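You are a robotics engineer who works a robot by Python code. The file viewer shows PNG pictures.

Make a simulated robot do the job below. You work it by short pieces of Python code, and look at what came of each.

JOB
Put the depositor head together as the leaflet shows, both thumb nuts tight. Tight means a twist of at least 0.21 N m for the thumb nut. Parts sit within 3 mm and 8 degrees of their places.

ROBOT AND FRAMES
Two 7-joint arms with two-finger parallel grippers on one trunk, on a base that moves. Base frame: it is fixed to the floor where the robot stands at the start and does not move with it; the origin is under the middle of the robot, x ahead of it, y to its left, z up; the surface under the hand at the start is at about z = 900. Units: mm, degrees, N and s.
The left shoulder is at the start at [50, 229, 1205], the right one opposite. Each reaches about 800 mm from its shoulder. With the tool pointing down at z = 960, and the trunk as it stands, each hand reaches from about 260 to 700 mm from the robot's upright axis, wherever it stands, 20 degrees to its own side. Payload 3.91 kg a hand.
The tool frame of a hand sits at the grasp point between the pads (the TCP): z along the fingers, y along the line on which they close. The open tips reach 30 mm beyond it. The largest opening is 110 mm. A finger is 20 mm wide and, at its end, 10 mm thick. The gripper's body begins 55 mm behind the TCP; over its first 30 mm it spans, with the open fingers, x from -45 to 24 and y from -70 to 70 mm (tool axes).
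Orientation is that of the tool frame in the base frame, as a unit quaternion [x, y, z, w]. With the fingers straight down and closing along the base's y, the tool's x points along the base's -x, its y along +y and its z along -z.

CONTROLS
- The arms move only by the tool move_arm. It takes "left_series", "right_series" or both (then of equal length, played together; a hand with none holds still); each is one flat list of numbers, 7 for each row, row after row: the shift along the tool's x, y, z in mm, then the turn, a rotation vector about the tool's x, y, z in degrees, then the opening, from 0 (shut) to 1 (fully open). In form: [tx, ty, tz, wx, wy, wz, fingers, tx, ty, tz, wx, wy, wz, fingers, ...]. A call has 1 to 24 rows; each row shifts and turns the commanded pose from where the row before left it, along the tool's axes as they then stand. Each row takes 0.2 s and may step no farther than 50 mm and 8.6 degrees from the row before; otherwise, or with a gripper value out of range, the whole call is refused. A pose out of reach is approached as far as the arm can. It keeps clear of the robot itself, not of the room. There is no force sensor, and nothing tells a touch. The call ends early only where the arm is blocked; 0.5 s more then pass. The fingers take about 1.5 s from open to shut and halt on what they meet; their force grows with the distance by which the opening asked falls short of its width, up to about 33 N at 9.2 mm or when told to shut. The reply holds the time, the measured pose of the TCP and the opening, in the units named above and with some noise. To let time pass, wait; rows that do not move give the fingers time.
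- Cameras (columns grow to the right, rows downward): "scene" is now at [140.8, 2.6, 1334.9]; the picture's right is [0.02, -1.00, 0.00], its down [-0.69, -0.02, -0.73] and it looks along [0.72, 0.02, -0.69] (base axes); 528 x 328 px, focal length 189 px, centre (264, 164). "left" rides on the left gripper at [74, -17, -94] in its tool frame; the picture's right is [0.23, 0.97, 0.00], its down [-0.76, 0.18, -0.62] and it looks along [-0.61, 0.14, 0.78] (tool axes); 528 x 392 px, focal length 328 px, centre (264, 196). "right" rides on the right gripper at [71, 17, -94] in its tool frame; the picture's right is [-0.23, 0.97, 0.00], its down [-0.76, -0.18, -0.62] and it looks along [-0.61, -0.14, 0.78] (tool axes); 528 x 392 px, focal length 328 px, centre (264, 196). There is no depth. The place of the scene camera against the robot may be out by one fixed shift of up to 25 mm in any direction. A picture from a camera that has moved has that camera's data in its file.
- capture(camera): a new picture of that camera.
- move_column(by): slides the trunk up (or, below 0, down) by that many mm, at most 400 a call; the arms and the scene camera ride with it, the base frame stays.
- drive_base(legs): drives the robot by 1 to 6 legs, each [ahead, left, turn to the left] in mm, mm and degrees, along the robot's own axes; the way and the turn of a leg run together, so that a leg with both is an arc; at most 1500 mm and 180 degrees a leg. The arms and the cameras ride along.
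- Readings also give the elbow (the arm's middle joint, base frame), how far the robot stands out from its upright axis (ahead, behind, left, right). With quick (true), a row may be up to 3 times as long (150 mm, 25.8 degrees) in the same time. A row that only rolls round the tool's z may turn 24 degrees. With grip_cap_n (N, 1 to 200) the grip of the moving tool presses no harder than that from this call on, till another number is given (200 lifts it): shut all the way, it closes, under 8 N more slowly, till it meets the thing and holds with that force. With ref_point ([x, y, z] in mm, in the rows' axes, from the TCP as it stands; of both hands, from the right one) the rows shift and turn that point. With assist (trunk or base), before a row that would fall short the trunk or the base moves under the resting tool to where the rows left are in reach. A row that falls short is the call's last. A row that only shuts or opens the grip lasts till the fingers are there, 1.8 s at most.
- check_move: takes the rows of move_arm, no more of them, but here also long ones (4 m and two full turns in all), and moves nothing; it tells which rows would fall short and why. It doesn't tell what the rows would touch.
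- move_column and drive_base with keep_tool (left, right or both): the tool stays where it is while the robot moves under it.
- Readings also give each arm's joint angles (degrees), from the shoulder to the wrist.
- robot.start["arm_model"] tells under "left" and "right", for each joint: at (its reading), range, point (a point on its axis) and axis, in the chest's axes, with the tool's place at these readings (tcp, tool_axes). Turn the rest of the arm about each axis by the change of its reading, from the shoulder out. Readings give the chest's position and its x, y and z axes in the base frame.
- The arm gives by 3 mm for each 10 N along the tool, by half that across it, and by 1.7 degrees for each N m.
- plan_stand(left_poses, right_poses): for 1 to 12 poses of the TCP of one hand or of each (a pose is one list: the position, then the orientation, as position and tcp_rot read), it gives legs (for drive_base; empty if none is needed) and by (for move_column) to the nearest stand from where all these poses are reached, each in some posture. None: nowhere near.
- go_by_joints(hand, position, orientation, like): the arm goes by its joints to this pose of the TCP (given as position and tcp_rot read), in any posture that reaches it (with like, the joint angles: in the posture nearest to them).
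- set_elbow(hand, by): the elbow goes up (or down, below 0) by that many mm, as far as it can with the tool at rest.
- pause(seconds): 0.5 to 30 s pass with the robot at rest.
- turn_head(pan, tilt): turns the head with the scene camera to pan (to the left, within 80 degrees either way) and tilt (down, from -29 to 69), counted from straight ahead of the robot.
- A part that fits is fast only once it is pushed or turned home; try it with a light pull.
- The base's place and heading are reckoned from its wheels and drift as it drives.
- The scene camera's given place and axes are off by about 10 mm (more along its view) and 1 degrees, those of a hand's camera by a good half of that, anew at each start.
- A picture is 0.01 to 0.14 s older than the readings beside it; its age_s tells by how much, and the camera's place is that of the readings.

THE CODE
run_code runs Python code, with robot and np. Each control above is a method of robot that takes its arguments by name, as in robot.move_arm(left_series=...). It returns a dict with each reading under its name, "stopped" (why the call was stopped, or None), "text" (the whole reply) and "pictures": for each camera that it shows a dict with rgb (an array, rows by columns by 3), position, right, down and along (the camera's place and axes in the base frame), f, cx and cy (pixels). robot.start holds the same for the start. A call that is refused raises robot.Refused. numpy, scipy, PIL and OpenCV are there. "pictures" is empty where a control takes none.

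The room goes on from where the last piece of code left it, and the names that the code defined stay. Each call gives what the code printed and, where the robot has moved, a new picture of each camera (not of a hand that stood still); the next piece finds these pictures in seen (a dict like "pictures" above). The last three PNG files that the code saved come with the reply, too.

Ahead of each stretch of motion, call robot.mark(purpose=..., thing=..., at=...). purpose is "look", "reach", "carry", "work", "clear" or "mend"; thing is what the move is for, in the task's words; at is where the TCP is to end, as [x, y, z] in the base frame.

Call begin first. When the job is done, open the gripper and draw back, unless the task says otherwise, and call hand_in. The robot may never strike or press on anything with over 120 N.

Request:
begin()

```text
The code runs in /workdir/runs/start0.
time: 0.0
left_position: [402.1, 107.6, 1229.2]
left_tcp_rot: [-0.001, 1.0, 0.0, 0.001]
left_finger_gap: 109.8
left_joint angles: [127.0, 31.5, -97.3, 98.2, -57.1, 97.7, -113.0]
left_elbow: [270.2, 374.8, 1368.8]
right_position: [330.1, -121.9, 1233.5]
right_tcp_rot: [-0.001, 1.0, 0.0, 0.001]
right_finger_gap: 109.7
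right_joint angles: [106.1, 34.4, -64.3, 112.8, -61.8, 115.2, -92.1]
right_elbow: [301.9, -390.2, 1287.3]
trunk travel left (down, up): [-425.0, 78.0]
robot x, y, heading: [2.0, -1.5, 0.1]
stands out: [447.0, 295.0, 436.0, 457.0]
chest position: [-0.2, -0.1, 1204.3]
chest axes: [[1.0, 0.0, 0.0], [0.0, 1.0, 0.0], [0.0, 0.0, 1.0]]
head pan, tilt: [1.3, 43.5]
at 0 s; pictures: scene, right, left
```

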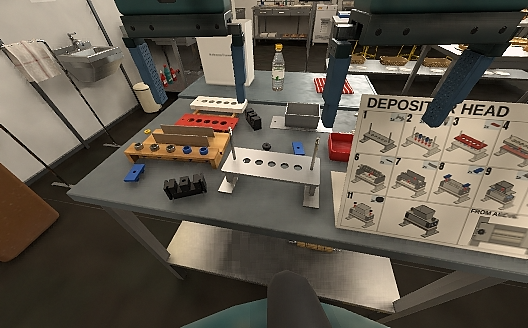

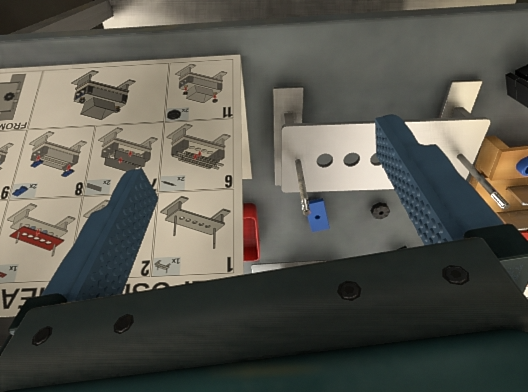

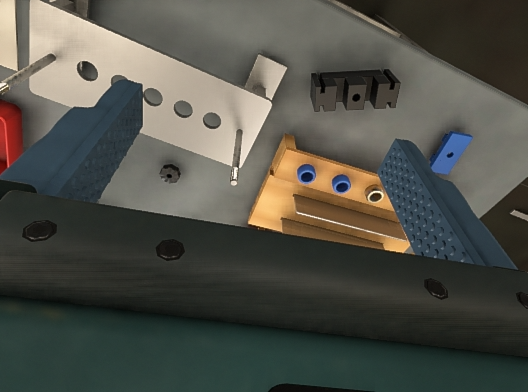

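```python
from PIL import Image
import cv2
print(robot.start.keys())
P=robot.start['pictures']
for k,v in P.items():
    print(k,{a:(b if a!='rgb' else b.shape) for a,b in v.items()})
def up(rgb,box,s,fn):
    im=Image.fromarray(rgb).crop(box)
    im=im.resize((int(im.width*s),int(im.height*s)),Image.LANCZOS); im.save(fn)
up(P['scene']['rgb'],(330,85,528,260),6,'a.png')
up(P['scene']['rgb'],(110,70,370,220),5,'b.png')
up(np.ascontiguousarray(P['right']['rgb'][::-1,::-1]),(270,60,528,350),4,'c.png')
print(robot.start['arm_model'])
```

```text
dict_keys(['stopped', 'text', 'time', 'left_position', 'left_tcp_rot', 'left_finger_gap', 'left_joint angles', 'left_elbow', 'right_position', 'right_tcp_rot', 'right_finger_gap', 'right_joint angles', 'right_elbow', 'trunk travel left (down, up)', 'robot x, y, heading', 'stands out', 'chest position', 'chest axes', 'head pan, tilt', 'pictures', 'arm_model'])
scene {'position': array([ 140.8,    2.6, 1334.9]), 'right': array([ 0.0235, -0.9997,  0.    ]), 'down': array([-0.6884, -0.0162, -0.7251]), 'along': array([ 0.7249,  0.0171, -0.6886]), 'f': 188.7, 'cx': 264.0, 'cy': 164.0, 'age_s': 0.033, 'rgb': (328, 528, 3)}
right {'position': array([ 259. , -104.7, 1325.8]), 'right': array([ 2.276e-01,  9.738e-01, -5.000e-04]), 'down': array([ 0.7615, -0.1776,  0.6233]), 'along': array([ 0.6069, -0.1422, -0.782 ]), 'f': 328.1, 'cx': 264.0, 'cy': 196.0, 'age_s': 0.019, 'rgb': (392, 528, 3)}
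left {'position': array([ 327.6,   90.2, 1324.2]), 'right': array([-2.277e-01,  9.737e-01, -9.000e-04]), 'down': array([0.7611, 0.1785, 0.6236]), 'along': array([ 0.6074,  0.1413, -0.7817]), 'f': 328.1, 'cx': 264.0, 'cy': 196.0, 'age_s': 0.024, 'rgb': (392, 528, 3)}
{'left': {'at': [127.04, 31.49, -97.35, 98.17, -57.14, 97.7, -113.01], 'range': [[-66.0, 170.0], [-23.0, 147.0], [-147.0, 147.0], [2.0, 144.0], [-164.0, 164.0], [-115.0, 115.0], [-172.0, 172.0]], 'point': [[50.0, 164.6, 0.0], [50.0, 229.0, 0.0], [113.3, 277.6, 47.8], [270.8, 374.0, 163.4], [323.0, 294.4, 187.1], [402.3, 108.5, 214.6], [402.4, 108.5, 159.6]], 'axis': [[0.0, -1.0, 0.0], [-0.6023, 0.0, 0.7983], [-0.6807, -0.5223, -0.5136], [0.5441, 0.109, -0.8319], [-0.3888, 0.9114, -0.1348], [0.9198, 0.3925, 0.0007], [-0.001, 0.0005, 1.0]], 'slides': [False, False, False, False, False, False, False], 'tcp': [402.5, 108.4, 24.6], 'tool_axes': [[-1.0, -0.0018, -0.001], [-0.0018, 1.0, -0.0005], [0.001, -0.0005, -1.0]]}, 'right': {'at': [106.15, 34.39, -64.34, 112.78, -61.8, 115.16, -92.08], 'range': [[-66.0, 170.0], [-23.0, 147.0], [-147.0, 147.0], [2.0, 144.0], [-164.0, 164.0], [-115.0, 115.0], [-172.0, 172.0]], 'point': [[50.0, -164.6, 0.0], [50.0, -229.0, 0.0], [123.7, -281.5, 21.3], [303.1, -389.2, 82.3], [323.7, -307.0, 131.7], [330.4, -122.5, 218.4], [330.4, -122.5, 163.4]], 'axis': [[0.0, -1.0, 0.0], [0.2781, 0.0, -0.9605], [0.7927, -0.5648, 0.2295], [-0.4856, -0.3574, 0.7977], [0.0329, 0.9045, 0.4252], [-0.9993, 0.0362, 0.0001], [-0.0001, 0.0, -1.0]], 'slides': [False, False, False, False, False, False, False], 'tcp': [330.4, -122.5, 28.4], 'tool_axes': [[-1.0, -0.0001, 0.0001], [-0.0001, 1.0, 0.0], [-0.0001, 0.0, -1.0]]}}
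at 0 s; pictures: a.png, b.png, c.png
```

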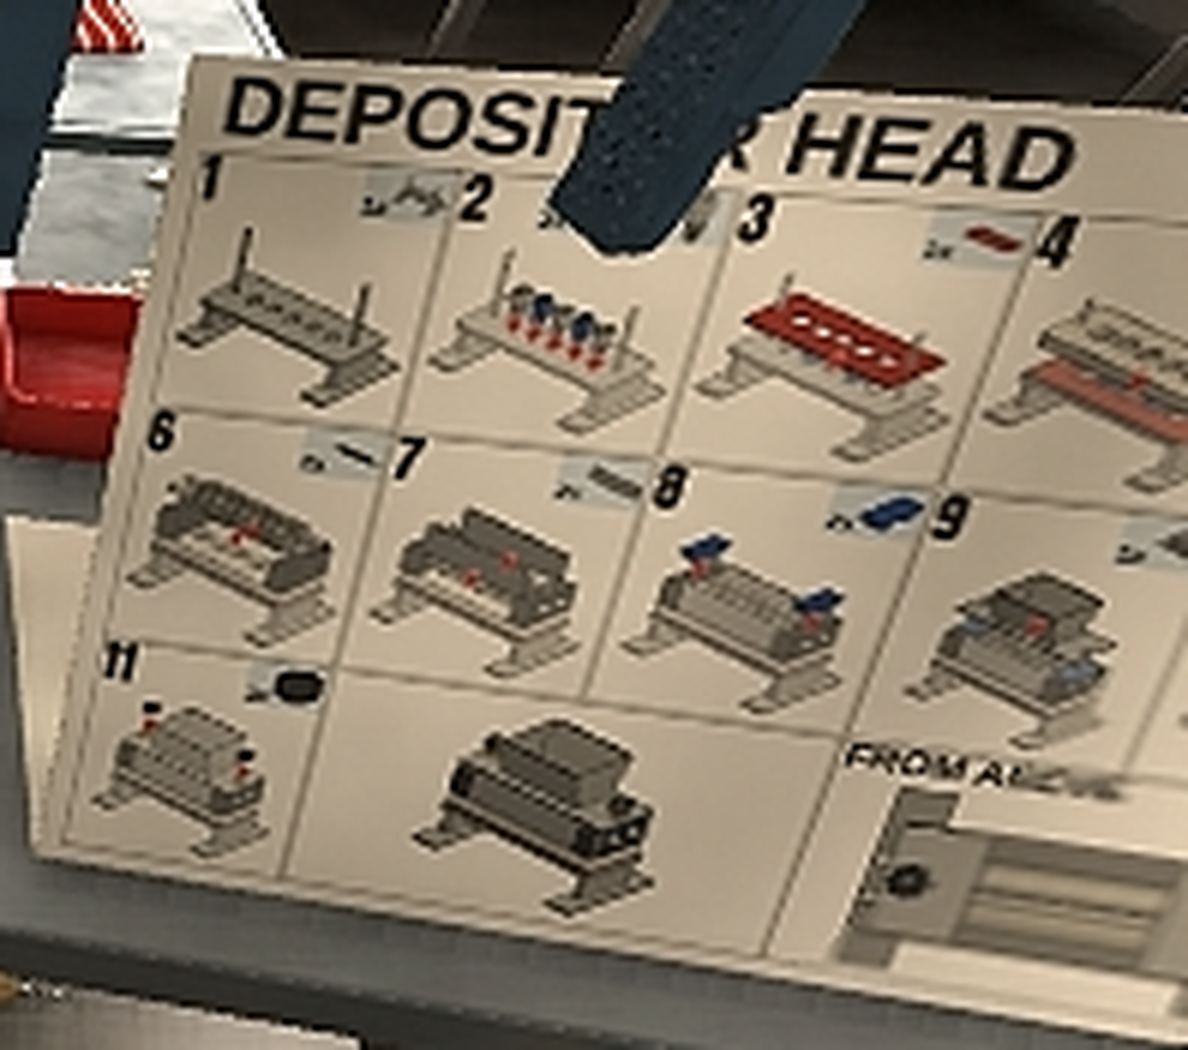

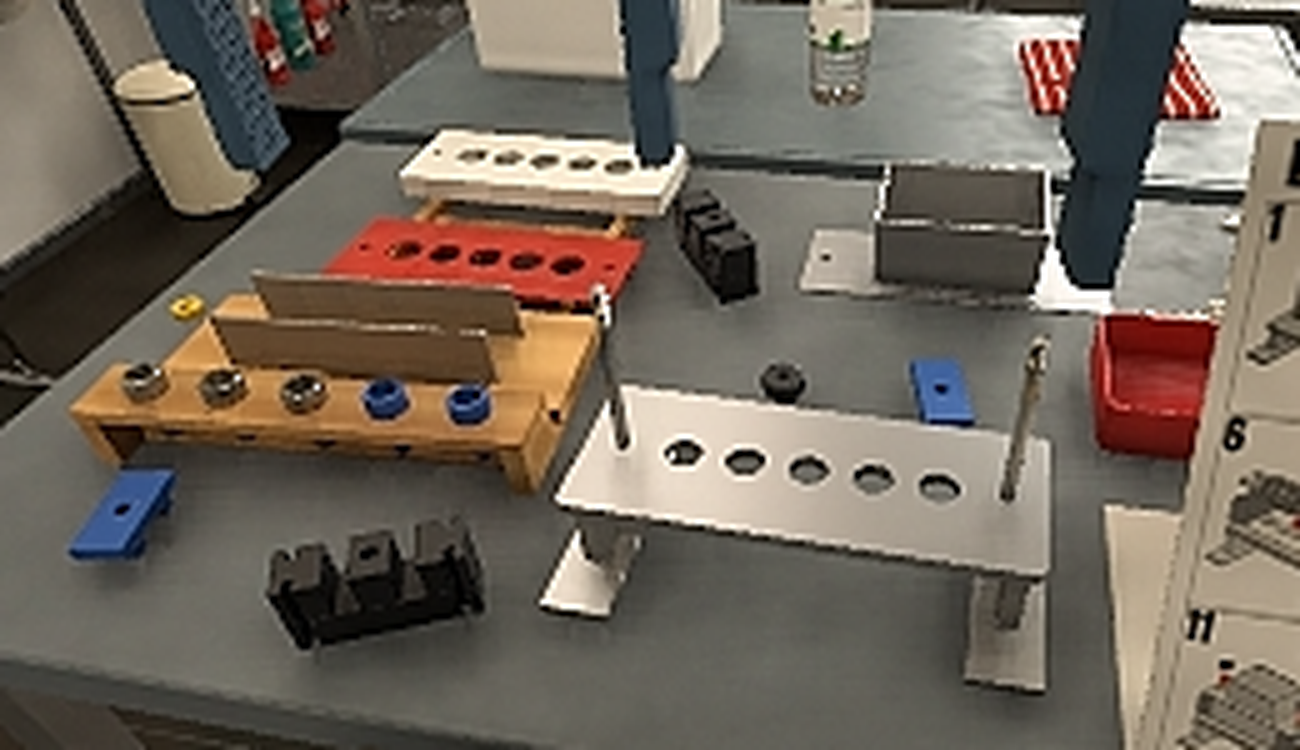

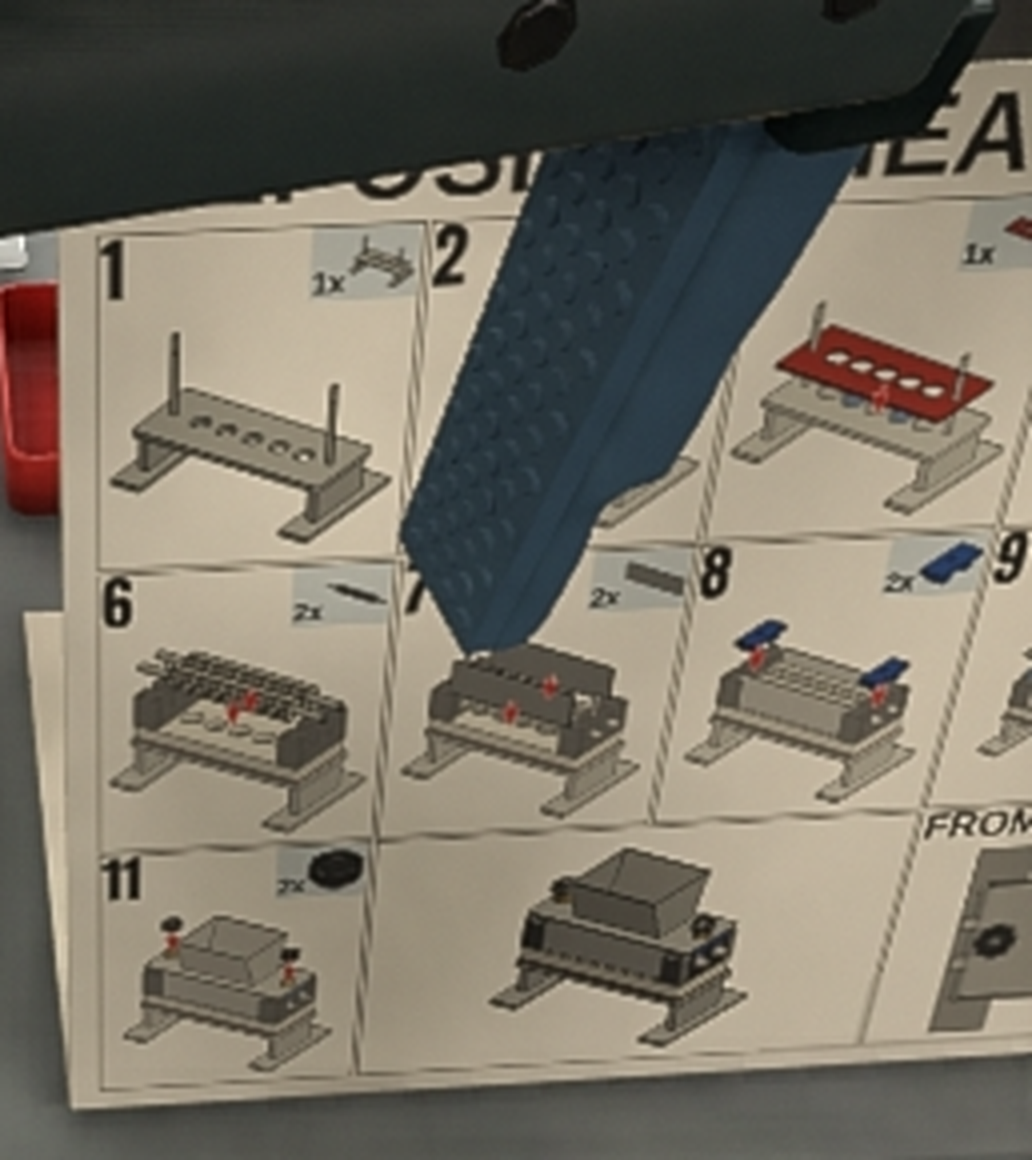

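```python
robot.mark(purpose="look", thing="leaflet", at=[330,-122,1233])
r=robot.turn_head(pan=-42,tilt=40)
print(r['text'])
r=robot.capture(camera='scene')
p=r['pictures']['scene']; S1=p
print({a:b for a,b in p.items() if a!='rgb'})
up(p['rgb'],(120,60,420,260),5,'a.png')
```

```text
time: 1.5
left_position: [402.1, 107.6, 1229.2]
left_tcp_rot: [-0.001, 1.0, 0.0, 0.001]
left_finger_gap: 109.8
left_joint angles: [127.0, 31.5, -97.3, 98.2, -57.1, 97.7, -113.0]
left_elbow: [270.2, 374.8, 1368.8]
right_position: [330.1, -121.9, 1233.5]
right_tcp_rot: [-0.001, 1.0, 0.0, 0.001]
right_finger_gap: 109.7
right_joint angles: [106.1, 34.4, -64.3, 112.8, -61.8, 115.2, -92.1]
right_elbow: [301.9, -390.2, 1287.3]
trunk travel left (down, up): [-425.0, 78.0]
robot x, y, heading: [2.0, -1.5, 0.1]
stands out: [447.0, 295.0, 436.0, 457.0]
chest position: [-0.2, -0.1, 1204.3]
chest axes: [[1.0, 0.0, 0.0], [0.0, 1.0, 0.0], [0.0, 0.0, 1.0]]
head pan, tilt: [-41.9, 40.0]
{'position': array([ 115.3,  -77.4, 1341.8]), 'right': array([-0.6685, -0.7437,  0.    ]), 'down': array([-0.4781,  0.4297, -0.766 ]), 'along': array([ 0.5697, -0.512 , -0.6429]), 'f': 188.7, 'cx': 264.0, 'cy': 164.0, 'age_s': 0.033}
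at 2 s; pictures: scene, a.png
```

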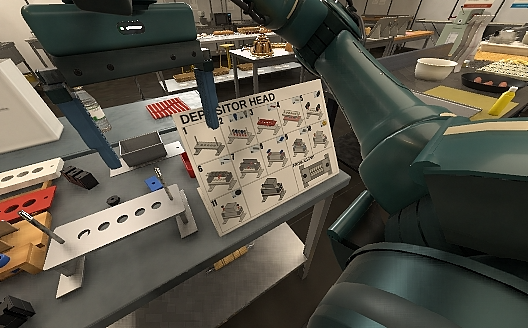

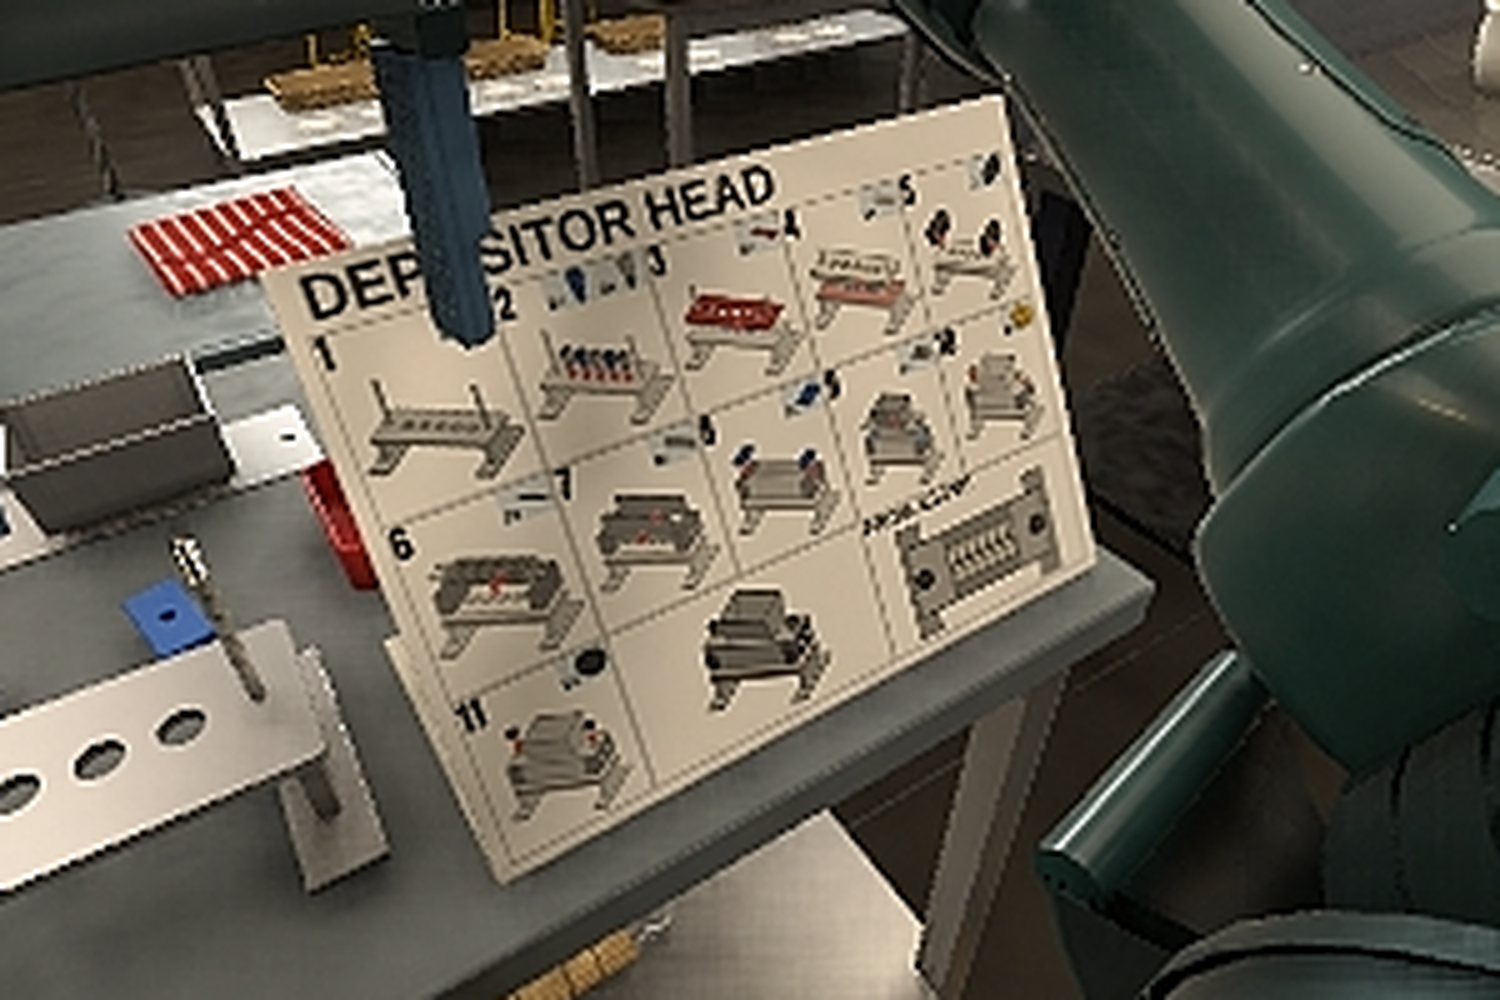

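```python
from scipy.spatial.transform import Rotation as Rot
np.set_printoptions(precision=1,suppress=True,linewidth=150)
def ray(p,u,v):
    d=p['along']+p['right']*(u-p['cx'])/p['f']+p['down']*(v-p['cy'])/p['f']
    return d/np.linalg.norm(d)
def hit(p,u,v,z):
    d=ray(p,u,v); return p['position']+d*(z-p['position'][2])/d[2]
def proj(p,X):
    X=np.asarray(X,float)-p['position']
    z=X@p['along']
    return np.stack([p['cx']+p['f']*(X@p['right'])/z,p['cy']+p['f']*(X@p['down'])/z],-1)
def tri(obs):
    A=np.zeros((3,3));b=np.zeros(3)
    for p,u,v in obs:
        d=ray(p,u,v);M=np.eye(3)-np.outer(d,d);A+=M;b+=M@p['position']
    X=np.linalg.solve(A,b)
    return X,[np.round(proj(p,X)-[u,v],1).tolist() for p,u,v in obs]
def cap(cam,n=4):
    ps=[robot.capture(camera=cam)['pictures'][cam] for i in range(n)]
    p=dict(ps[-1]); p['rgb']=np.mean([q['rgb'].astype(float) for q in ps],0).round().astype(np.uint8)
    for k in ['position','right','down','along']: p[k]=np.mean([q[k] for q in ps],0)
    return p
from PIL import ImageDraw
def zoom(p,box,s,fn,pts=None,grid=True,gamma=1.0,lines=None):
    rgb=p['rgb']
    if gamma!=1: rgb=(255*(rgb/255.)**gamma).astype(np.uint8)
    im=Image.fromarray(rgb).crop(box)
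    im=im.resize((int(im.width*s),int(im.height*s)),Image.BICUBIC)
    d=ImageDraw.Draw(im)
    T=lambda u,v:((u-box[0])*s,(v-box[1])*s)
    if grid:
        st=10 if s>=5 else 20
        for u in range((box[0]//st+1)*st,box[2],st):
            x=(u-box[0])*s; d.line([x,0,x,8],fill=(0,255,0)); d.text((x+2,8),str(u),fill=(0,255,0))
        for v in range((box[1]//st+1)*st,box[3],st):
            y=(v-box[1])*s; d.line([0,y,8,y],fill=(0,255,0)); d.text((10,y-5),str(v),fill=(0,255,0))
    if pts is not None:
        for X in pts:
            u,v=proj(p,X); x,y=T(u,v); d.line([x-4,y,x+4,y],fill=(255,0,255)); d.line([x,y-4,x,y+4],fill=(255,0,255))
    if lines is not None:
        for L in lines:
            uv=proj(p,np.array(L)); d.line([T(*q) for q in uv],fill=(0,255,255))
    im.save(fn)
S0=P['scene'];L0=P['left'];R0=P['right']
S1=cap('scene',8); R0=cap('right',8); L0=cap('left',8)
robot.mark(purpose="look", thing="parts", at=[402,108,1229])
r=robot.turn_head(pan=22,tilt=42)
S2=cap('scene',8)
zoom(S2,(150,70,430,250),5,'a.png')
zoom(L0,(0,0,528,260),3,'b.png')
zoom(R0,(240,60,528,280),5,'c.png')
```

```text
at 3 s; pictures: scene, a.png, b.png, c.png
```

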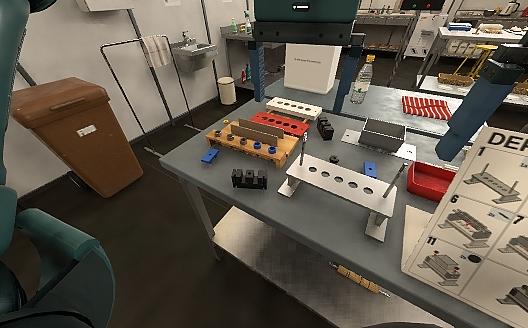

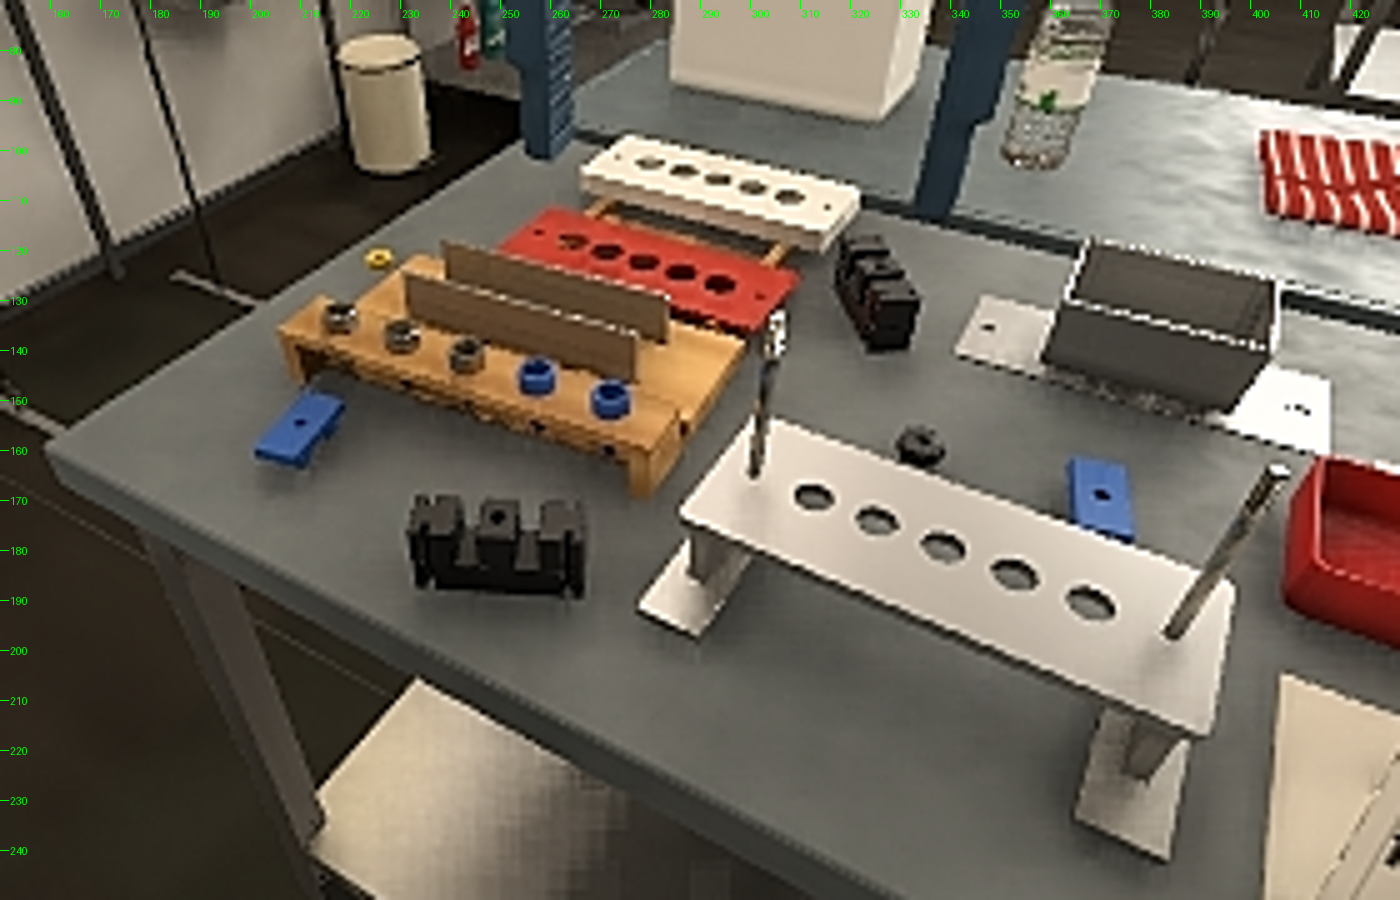

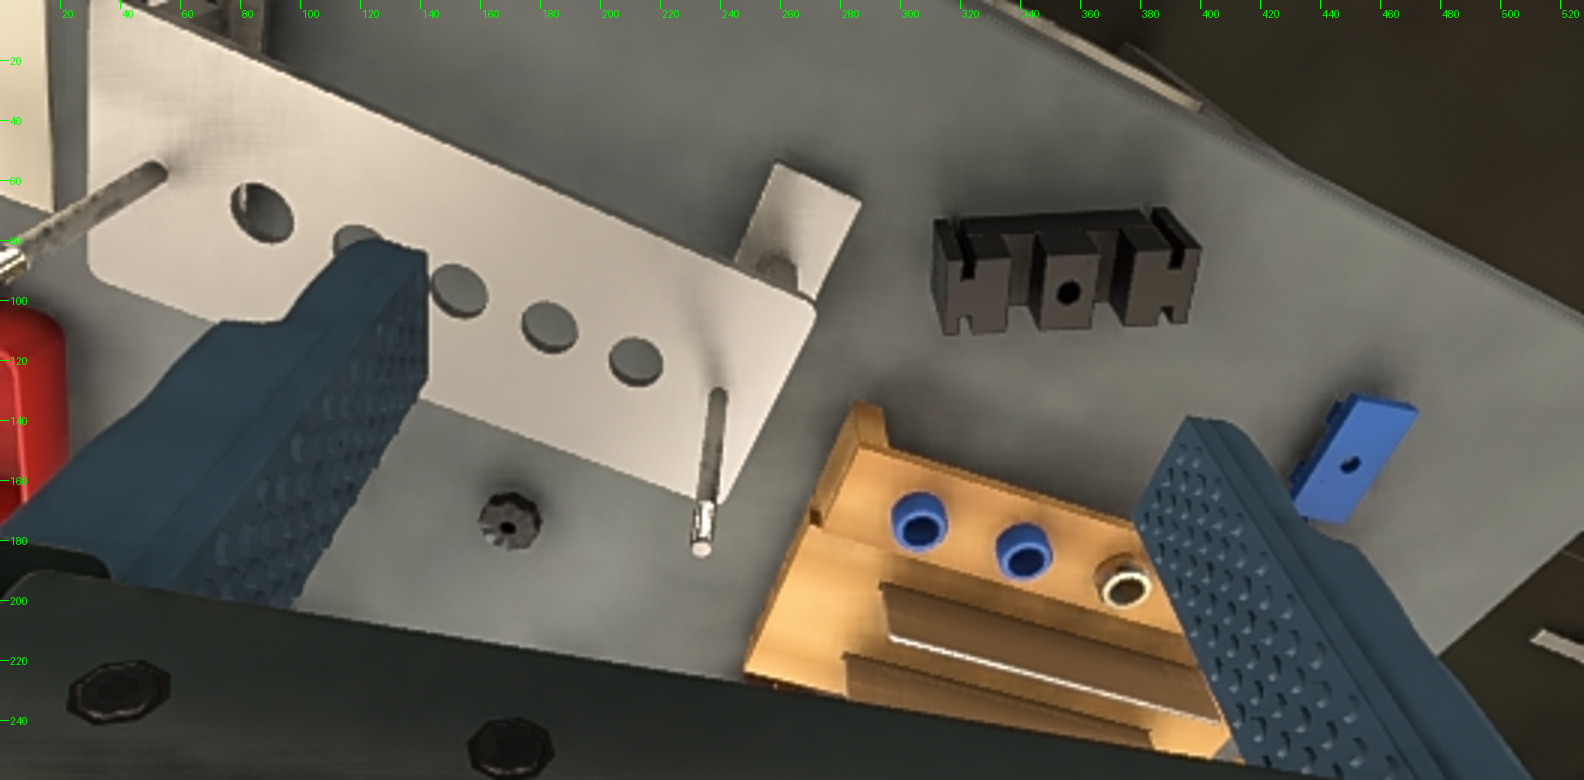

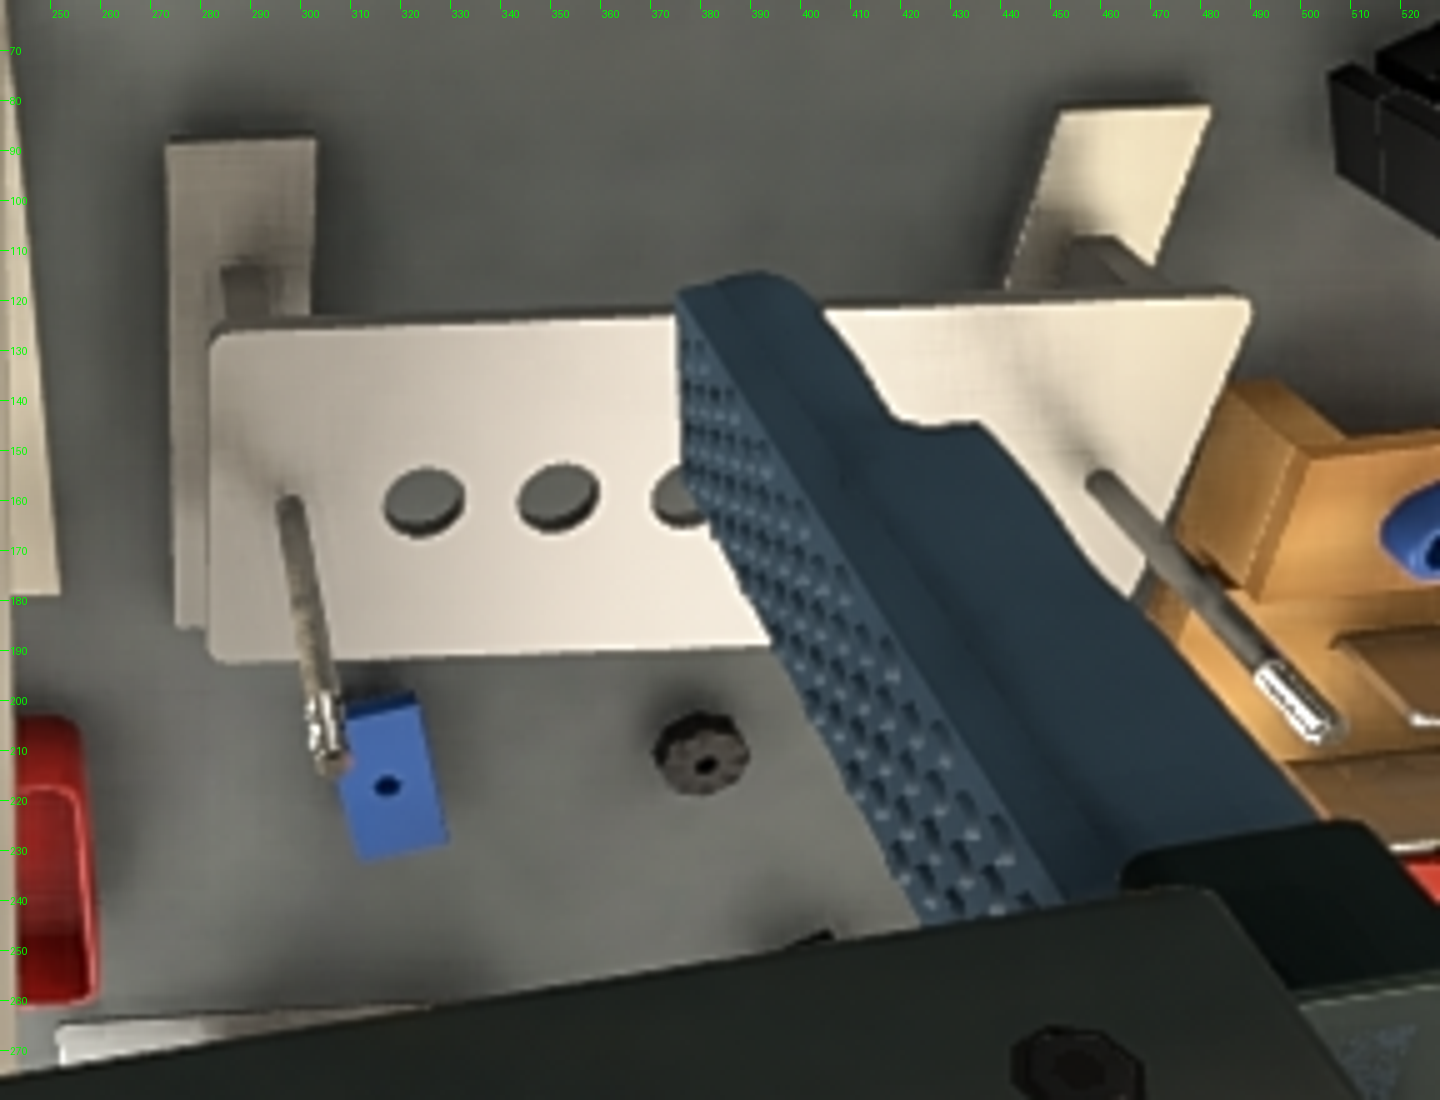

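```python
def show(n,obs):
    X,e=tri(obs); print(n,X,e); return X
# base
show('studR base',[(L0,52,57),(R0,298,160.5)])
show('studL base',[(L0,239.3,131),(R0,460,156)])
show('studL top',[(L0,234,183),(R0,505,205.5)])
show('hole R',[(L0,87.5,70.7),(R0,324.8,160.5)])
show('hole mid',[(L0,153.3,97),(R0,378,159.3)])
show('nut',[(L0,169.3,176),(R0,381.3,212.8)])
show('foot L near L',[(L0,287.3,68),(R0,482.4,81.5)])
show('foot L near R',[(L0,259,54),(R0,452.2,82)])
show('studL base S',[(L0,239.3,131),(S2,300.8,165)])
show('studR base S',[(L0,52,57),(S2,384,197)])
show('studR top S',[(R0,306.5,213),(S2,405.6,164.5)])
show('blue1',[(L0,450.2,154.8),(S2,210,154.4)])
show('blue2',[(R0,317.3,217.1),(S2,370.4,168.8)])
show('endblock',[(L0,356.3,97.5),(S2,249.4,173.3)])
for n,u,v,z in [('white',293.4,105.6,950),('red',278.8,122.2,940),('yellow',225.6,121.6,903),('endblk2',325.6,123.4,940),('hopper holeL',347.6,135.4,903),('hopper holeR',409.4,151.4,903),('table corner',159,160,900),('farL',264,97,900)]:
    print(n,hit(S2,u,v,z))
for n,u,v in [('leaf BL',221.5,236.5),('leaf BR',339,173.5),('table corner',351,177)]:
    print(n,hit(S1,u,v,900))
show('leaf TL',[(S1,172,114.6),(S0,361.8,94.3)])
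show('leaf TL',[(S2,484,125),(S1,172,114.6)])
show('leaf BL',[(R0,242.5,54.5),(S1,221.5,236.5)])
zoom(S1,(100,60,360,260),5,'a.png')
zoom(S0,(100,60,380,240),5,'b.png')
```

```text
studR base [ 486.2 -111.3  959.8] [[-3.8, 6.4], [1.1, -6.1]]
studL base [534.9 100.3 947.2] [[-4.1, 6.2], [2.3, -7.1]]
studL top [ 543.   103.8 1044.5] [[-3.2, 5.5], [1.3, -6.0]]
hole R [494.3 -76.9 958.1] [[-4.2, 6.9], [1.4, -6.8]]
hole mid [512.2  -7.3 951.3] [[-4.3, 6.9], [1.8, -7.2]]
nut [662.1   8.6 899.2] [[-2.6, 4.3], [0.8, -4.6]]
foot L near L [462.1 145.3 891.8] [[-5.4, 7.1], [4.3, -8.6]]
foot L near R [453.2 105.9 892.9] [[-5.2, 7.4], [3.8, -8.6]]
studL base S [ 486.    93.8 1024.4] [[-7.4, -0.2], [-3.0, -0.3]]
studR base S [ 460.5  -90.8 1012.1] [[-14.2, 1.0], [-6.0, 0.9]]
studR top S [ 471.1 -108.9 1098.2] [[4.8, 4.8], [1.6, 3.1]]
blue1 [478.7 354.5 984.2] [[-0.7, -0.2], [-0.3, -0.2]]
blue2 [607.3 -98.2 961.9] [[3.6, 3.6], [1.1, 2.5]]
endblock [ 431.5  205.1 1005.3] [[-3.9, -0.7], [-1.5, -0.5]]
white [963.9 227.7 950. ]
red [809.3 247.1 940. ]
yellow [786.1 494.3 903. ]
endblk2 [872.2  64.3 940. ]
hopper holeL [875.5 -32.6 903. ]
hopper holeR [ 849. -253.  903.]
table corner [466.  577.4 900. ]
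farL [1116.8  437.5  900. ]
leaf BL [ 368.2 -162.   900. ]
leaf BR [ 296.8 -586.9  900. ]
table corner [ 260.4 -601.5  900. ]
leaf TL [ 492.1 -173.6 1182.2] [[-0.8, -1.7], [-0.3, 1.9]]
leaf TL [ 489.  -172.4 1185.9] [[-1.7, 3.7], [-1.5, -2.8]]
leaf BL [ 362.9 -158.   909.9] [[-1.7, 0.1], [-0.8, 0.4]]
at 3 s; pictures: a.png, b.png
```

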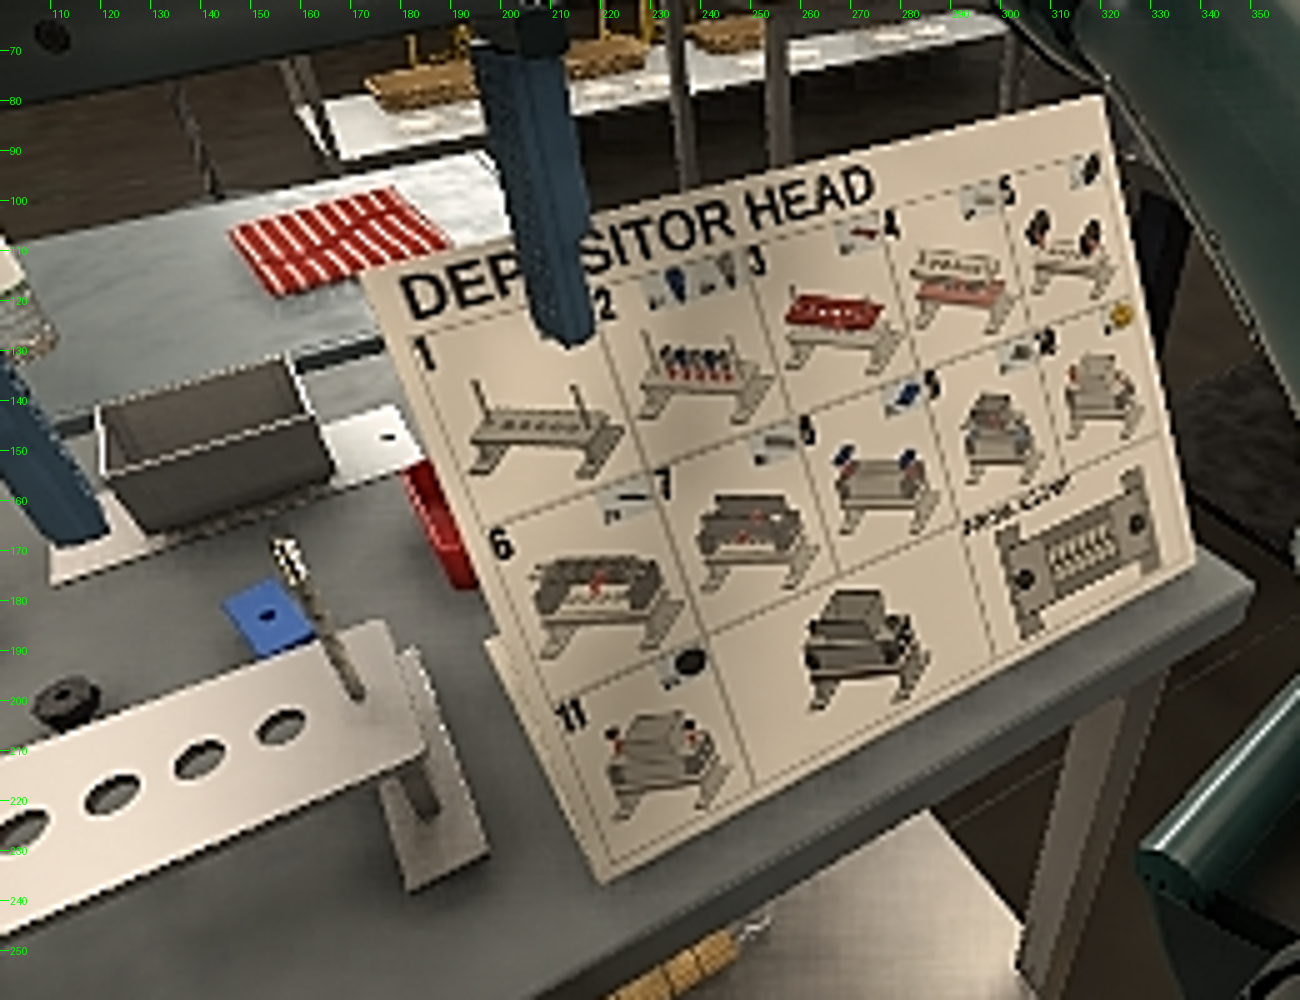

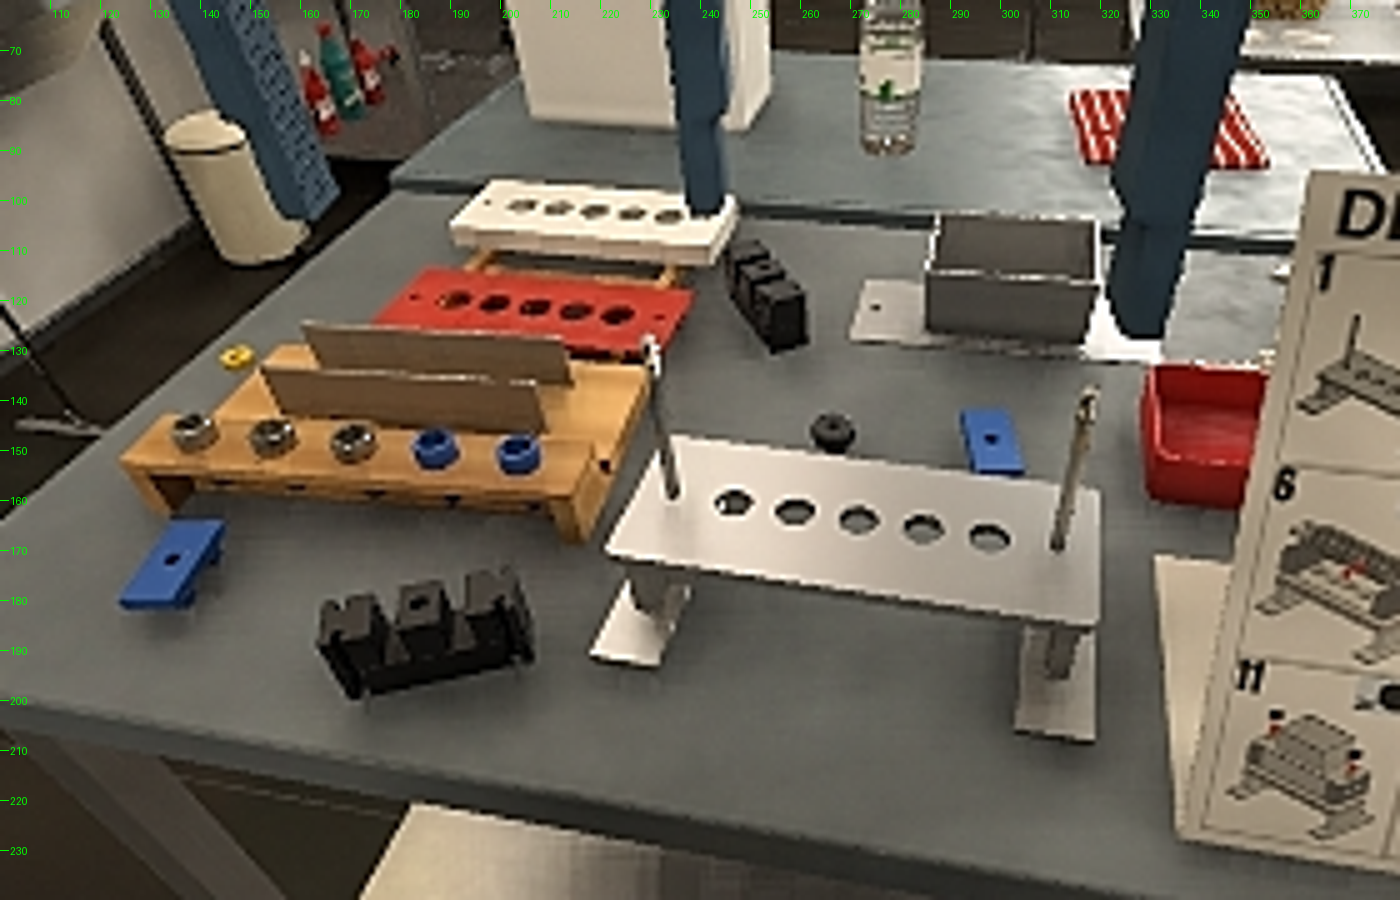

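```python
from scipy.spatial.transform import Slerp
from scipy.optimize import least_squares
import time, pickle
RD=Rot.from_quat([0,1,0,0])
def ori(yaw=0,pitch=0,roll=0):
    # tool down, then tipped forward by pitch, sideways by roll, then turned about the vertical
    return Rot.from_euler('z',yaw,degrees=True)*Rot.from_euler('y',-pitch,degrees=True)*Rot.from_euler('x',roll,degrees=True)*RD
ST={'r':robot.start}
def meas(h,r=None):
    r=r or ST['r']; return np.array(r[h+'_position'],float),Rot.from_quat(r[h+'_tcp_rot'])
CMD={h:[*meas(h),1.0] for h in ['left','right']}
def plan(h,wps,step=40.,rstep=7.,blend=25.,n=None,ease=True):
    p0,r0,g0=CMD[h]
    W=[(p0,r0,g0)]
    for w in wps:
        p=W[-1][0] if w[0] is None else np.array(w[0],float)
        r=W[-1][1] if len(w)<2 or w[1] is None else w[1]
        g=W[-1][2] if len(w)<3 or w[2] is None else w[2]
        W.append((p,r,g))
    L=[max(np.linalg.norm(b[0]-a[0])/step,np.degrees((a[1].inv()*b[1]).magnitude())/rstep,1e-3) for a,b in zip(W[:-1],W[1:])]
    s=np.r_[0,np.cumsum(L)]
    PP=np.array([w[0] for w in W]); sl=Slerp(s,Rot.concatenate([w[1] for w in W])); G=[w[2] for w in W]
    def lin(t): return np.array([np.interp(t,s,PP[:,i]) for i in range(3)])
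    def pos(t):
        for k in range(1,len(W)-1):
            b=min(blend/step,L[k-1]/2,L[k]/2)
            if abs(t-s[k])<b:
                u=(t-s[k]+b)/(2*b); return (1-u)**2*lin(s[k]-b)+2*u*(1-u)*PP[k]+u*u*lin(s[k]+b)
        return lin(t)
    T=s[-1]
    if n is None: n=int(np.ceil(T+(1.2 if ease and T>1 else 0)))
    n=max(n,1)
    wv=np.ones(n)
    if ease and n>=3: wv[0]=0.55; wv[-1]=0.4
    ts=np.clip(np.cumsum(wv)/wv.sum()*T,0,T)
    rows=[];pp,rp=p0,r0
    for t in ts:
        p=pos(t);r=sl(t);g=float(np.interp(t,s,G))
        rows.append([*rp.inv().apply(p-pp),*(rp.inv()*r).as_rotvec(degrees=True),g]);pp,rp=p,r
    return rows
def adv(h,rows):
    p,r,g=CMD[h]
    for w in rows:
        p=p+r.apply(w[:3]); r=r*Rot.from_rotvec(w[3:6],degrees=True); g=w[6]
    CMD[h]=[p,r,g]
flat=lambda rows:[float(x) for w in rows for x in w]
def rep(h):
    p,r=meas(h); c=CMD[h]
    print(h,'at',p,'err',p-c[0],'rot err',(r*c[1].inv()).as_rotvec(degrees=True),'gap',ST['r'][h+'_finger_gap'],'J',ST['r'][h+'_joint angles'],'elb',ST['r'][h+'_elbow'],'t',ST['r']['time'])
def play(rows,quiet=False,**kw):
    n=max(len(v) for v in rows.values())
    for h in rows:
        while len(rows[h])<n: rows[h].append([0,0,0,0,0,0,rows[h][-1][6]])
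    k=int(np.ceil(n/24)); m=int(np.ceil(n/k))
    for i in range(0,n,m):
        r=robot.move_arm(**{h+'_series':flat(v[i:i+m]) for h,v in rows.items()},**kw)
        ST['r']=r
        for h,v in rows.items(): adv(h,v[i:i+m])
        if r['stopped']:
            print('STOPPED',r['stopped']); print(r['text'])
            for h in rows: CMD[h][:2]=meas(h)
            break
    if not quiet:
        for h in rows: rep(h)
    return r
def go(h,wps,step=40.,rstep=7.,blend=25.,n=None,quiet=False,ease=True,**kw):
    return play({h:plan(h,wps,step,rstep,blend,n,ease)},quiet,**kw)
def chk(h,wps,**kw):
    rows=plan(h,wps,**kw)
    if len(rows)>24: rows=plan(h,wps,n=24)
    r=robot.check_move(**{h+'_series':flat(rows)}); print(r['text'])
chk('right',[([302,-360,1217],ori(4,8),0.0)])
chk('right',[([302,-360,1217],ori(4,8),0.0),([400,-360,1300],ori(4,12),0.0),([520,-350,1310],ori(4,12),0.0)])
chk('left',[([520,270,1210],ori(-12,0),1.0)])
```

```text
every row is in reach
every row is in reach
every row is in reach
at 3 s; pictures: scene
```

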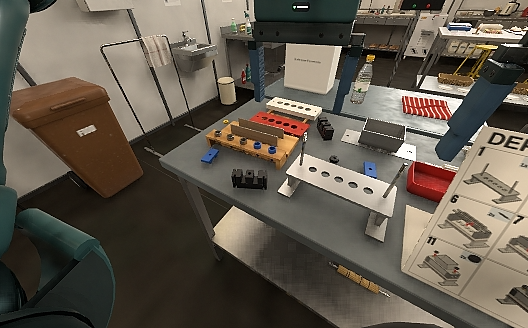

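```python
V={}   # views with the hand's pose
def snap(name,cam,n=6):
    ps=[robot.capture(camera=cam) for i in range(n)]
    p=dict(ps[-1]['pictures'][cam]); p['rgb']=np.mean([q['pictures'][cam]['rgb'].astype(float) for q in ps],0).round().astype(np.uint8)
    for k in ['position','right','down','along']: p[k]=np.mean([q['pictures'][cam][k] for q in ps],0)
    p['cam']=cam
    if 'left_position' in ps[-1]:
        for h in ['left','right']:
            p[h+'_p']=np.mean([q[h+'_position'] for q in ps],0); p[h+'_r']=Rot.from_quat([q[h+'_tcp_rot'] for q in ps]).mean(); p[h+'_gap']=np.mean([q[h+'_finger_gap'] for q in ps])
        p['odo']=ps[-1]['robot x, y, heading']; ST['r']=ps[-1]
    V[name]=p; return p
L0=snap('L0','left'); R0=snap('R0','right'); print(L0.keys())
robot.mark(purpose="look", thing="leaflet", at=[302,-360,1217])
go('right',[([302,-360,1217],ori(4,8),0.0)])
robot.pause(seconds=0.5)
R1=snap('R1','right',8)
def flip(p,box,s,fn):
    up(np.ascontiguousarray(p['rgb'][::-1,::-1]),box,s,fn)
flip(R1,(0,100,280,392),5,'a.png');flip(R1,(248,100,528,392),5,'b.png')
```

```text
dict_keys(['position', 'right', 'down', 'along', 'f', 'cx', 'cy', 'age_s', 'rgb', 'cam'])
right at [ 302.6 -360.  1216. ] err [ 0.6  0.  -1. ] rot err [ 0.3  0.1 -0.3] gap 0.0 J [129.3, 83.6, -87.9, 122.2, -67.1, 115.2, -139.5] elb [89.5, -534.7, 1241.0] t 5.3
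at 6 s; pictures: scene, right, a.png, b.png
```

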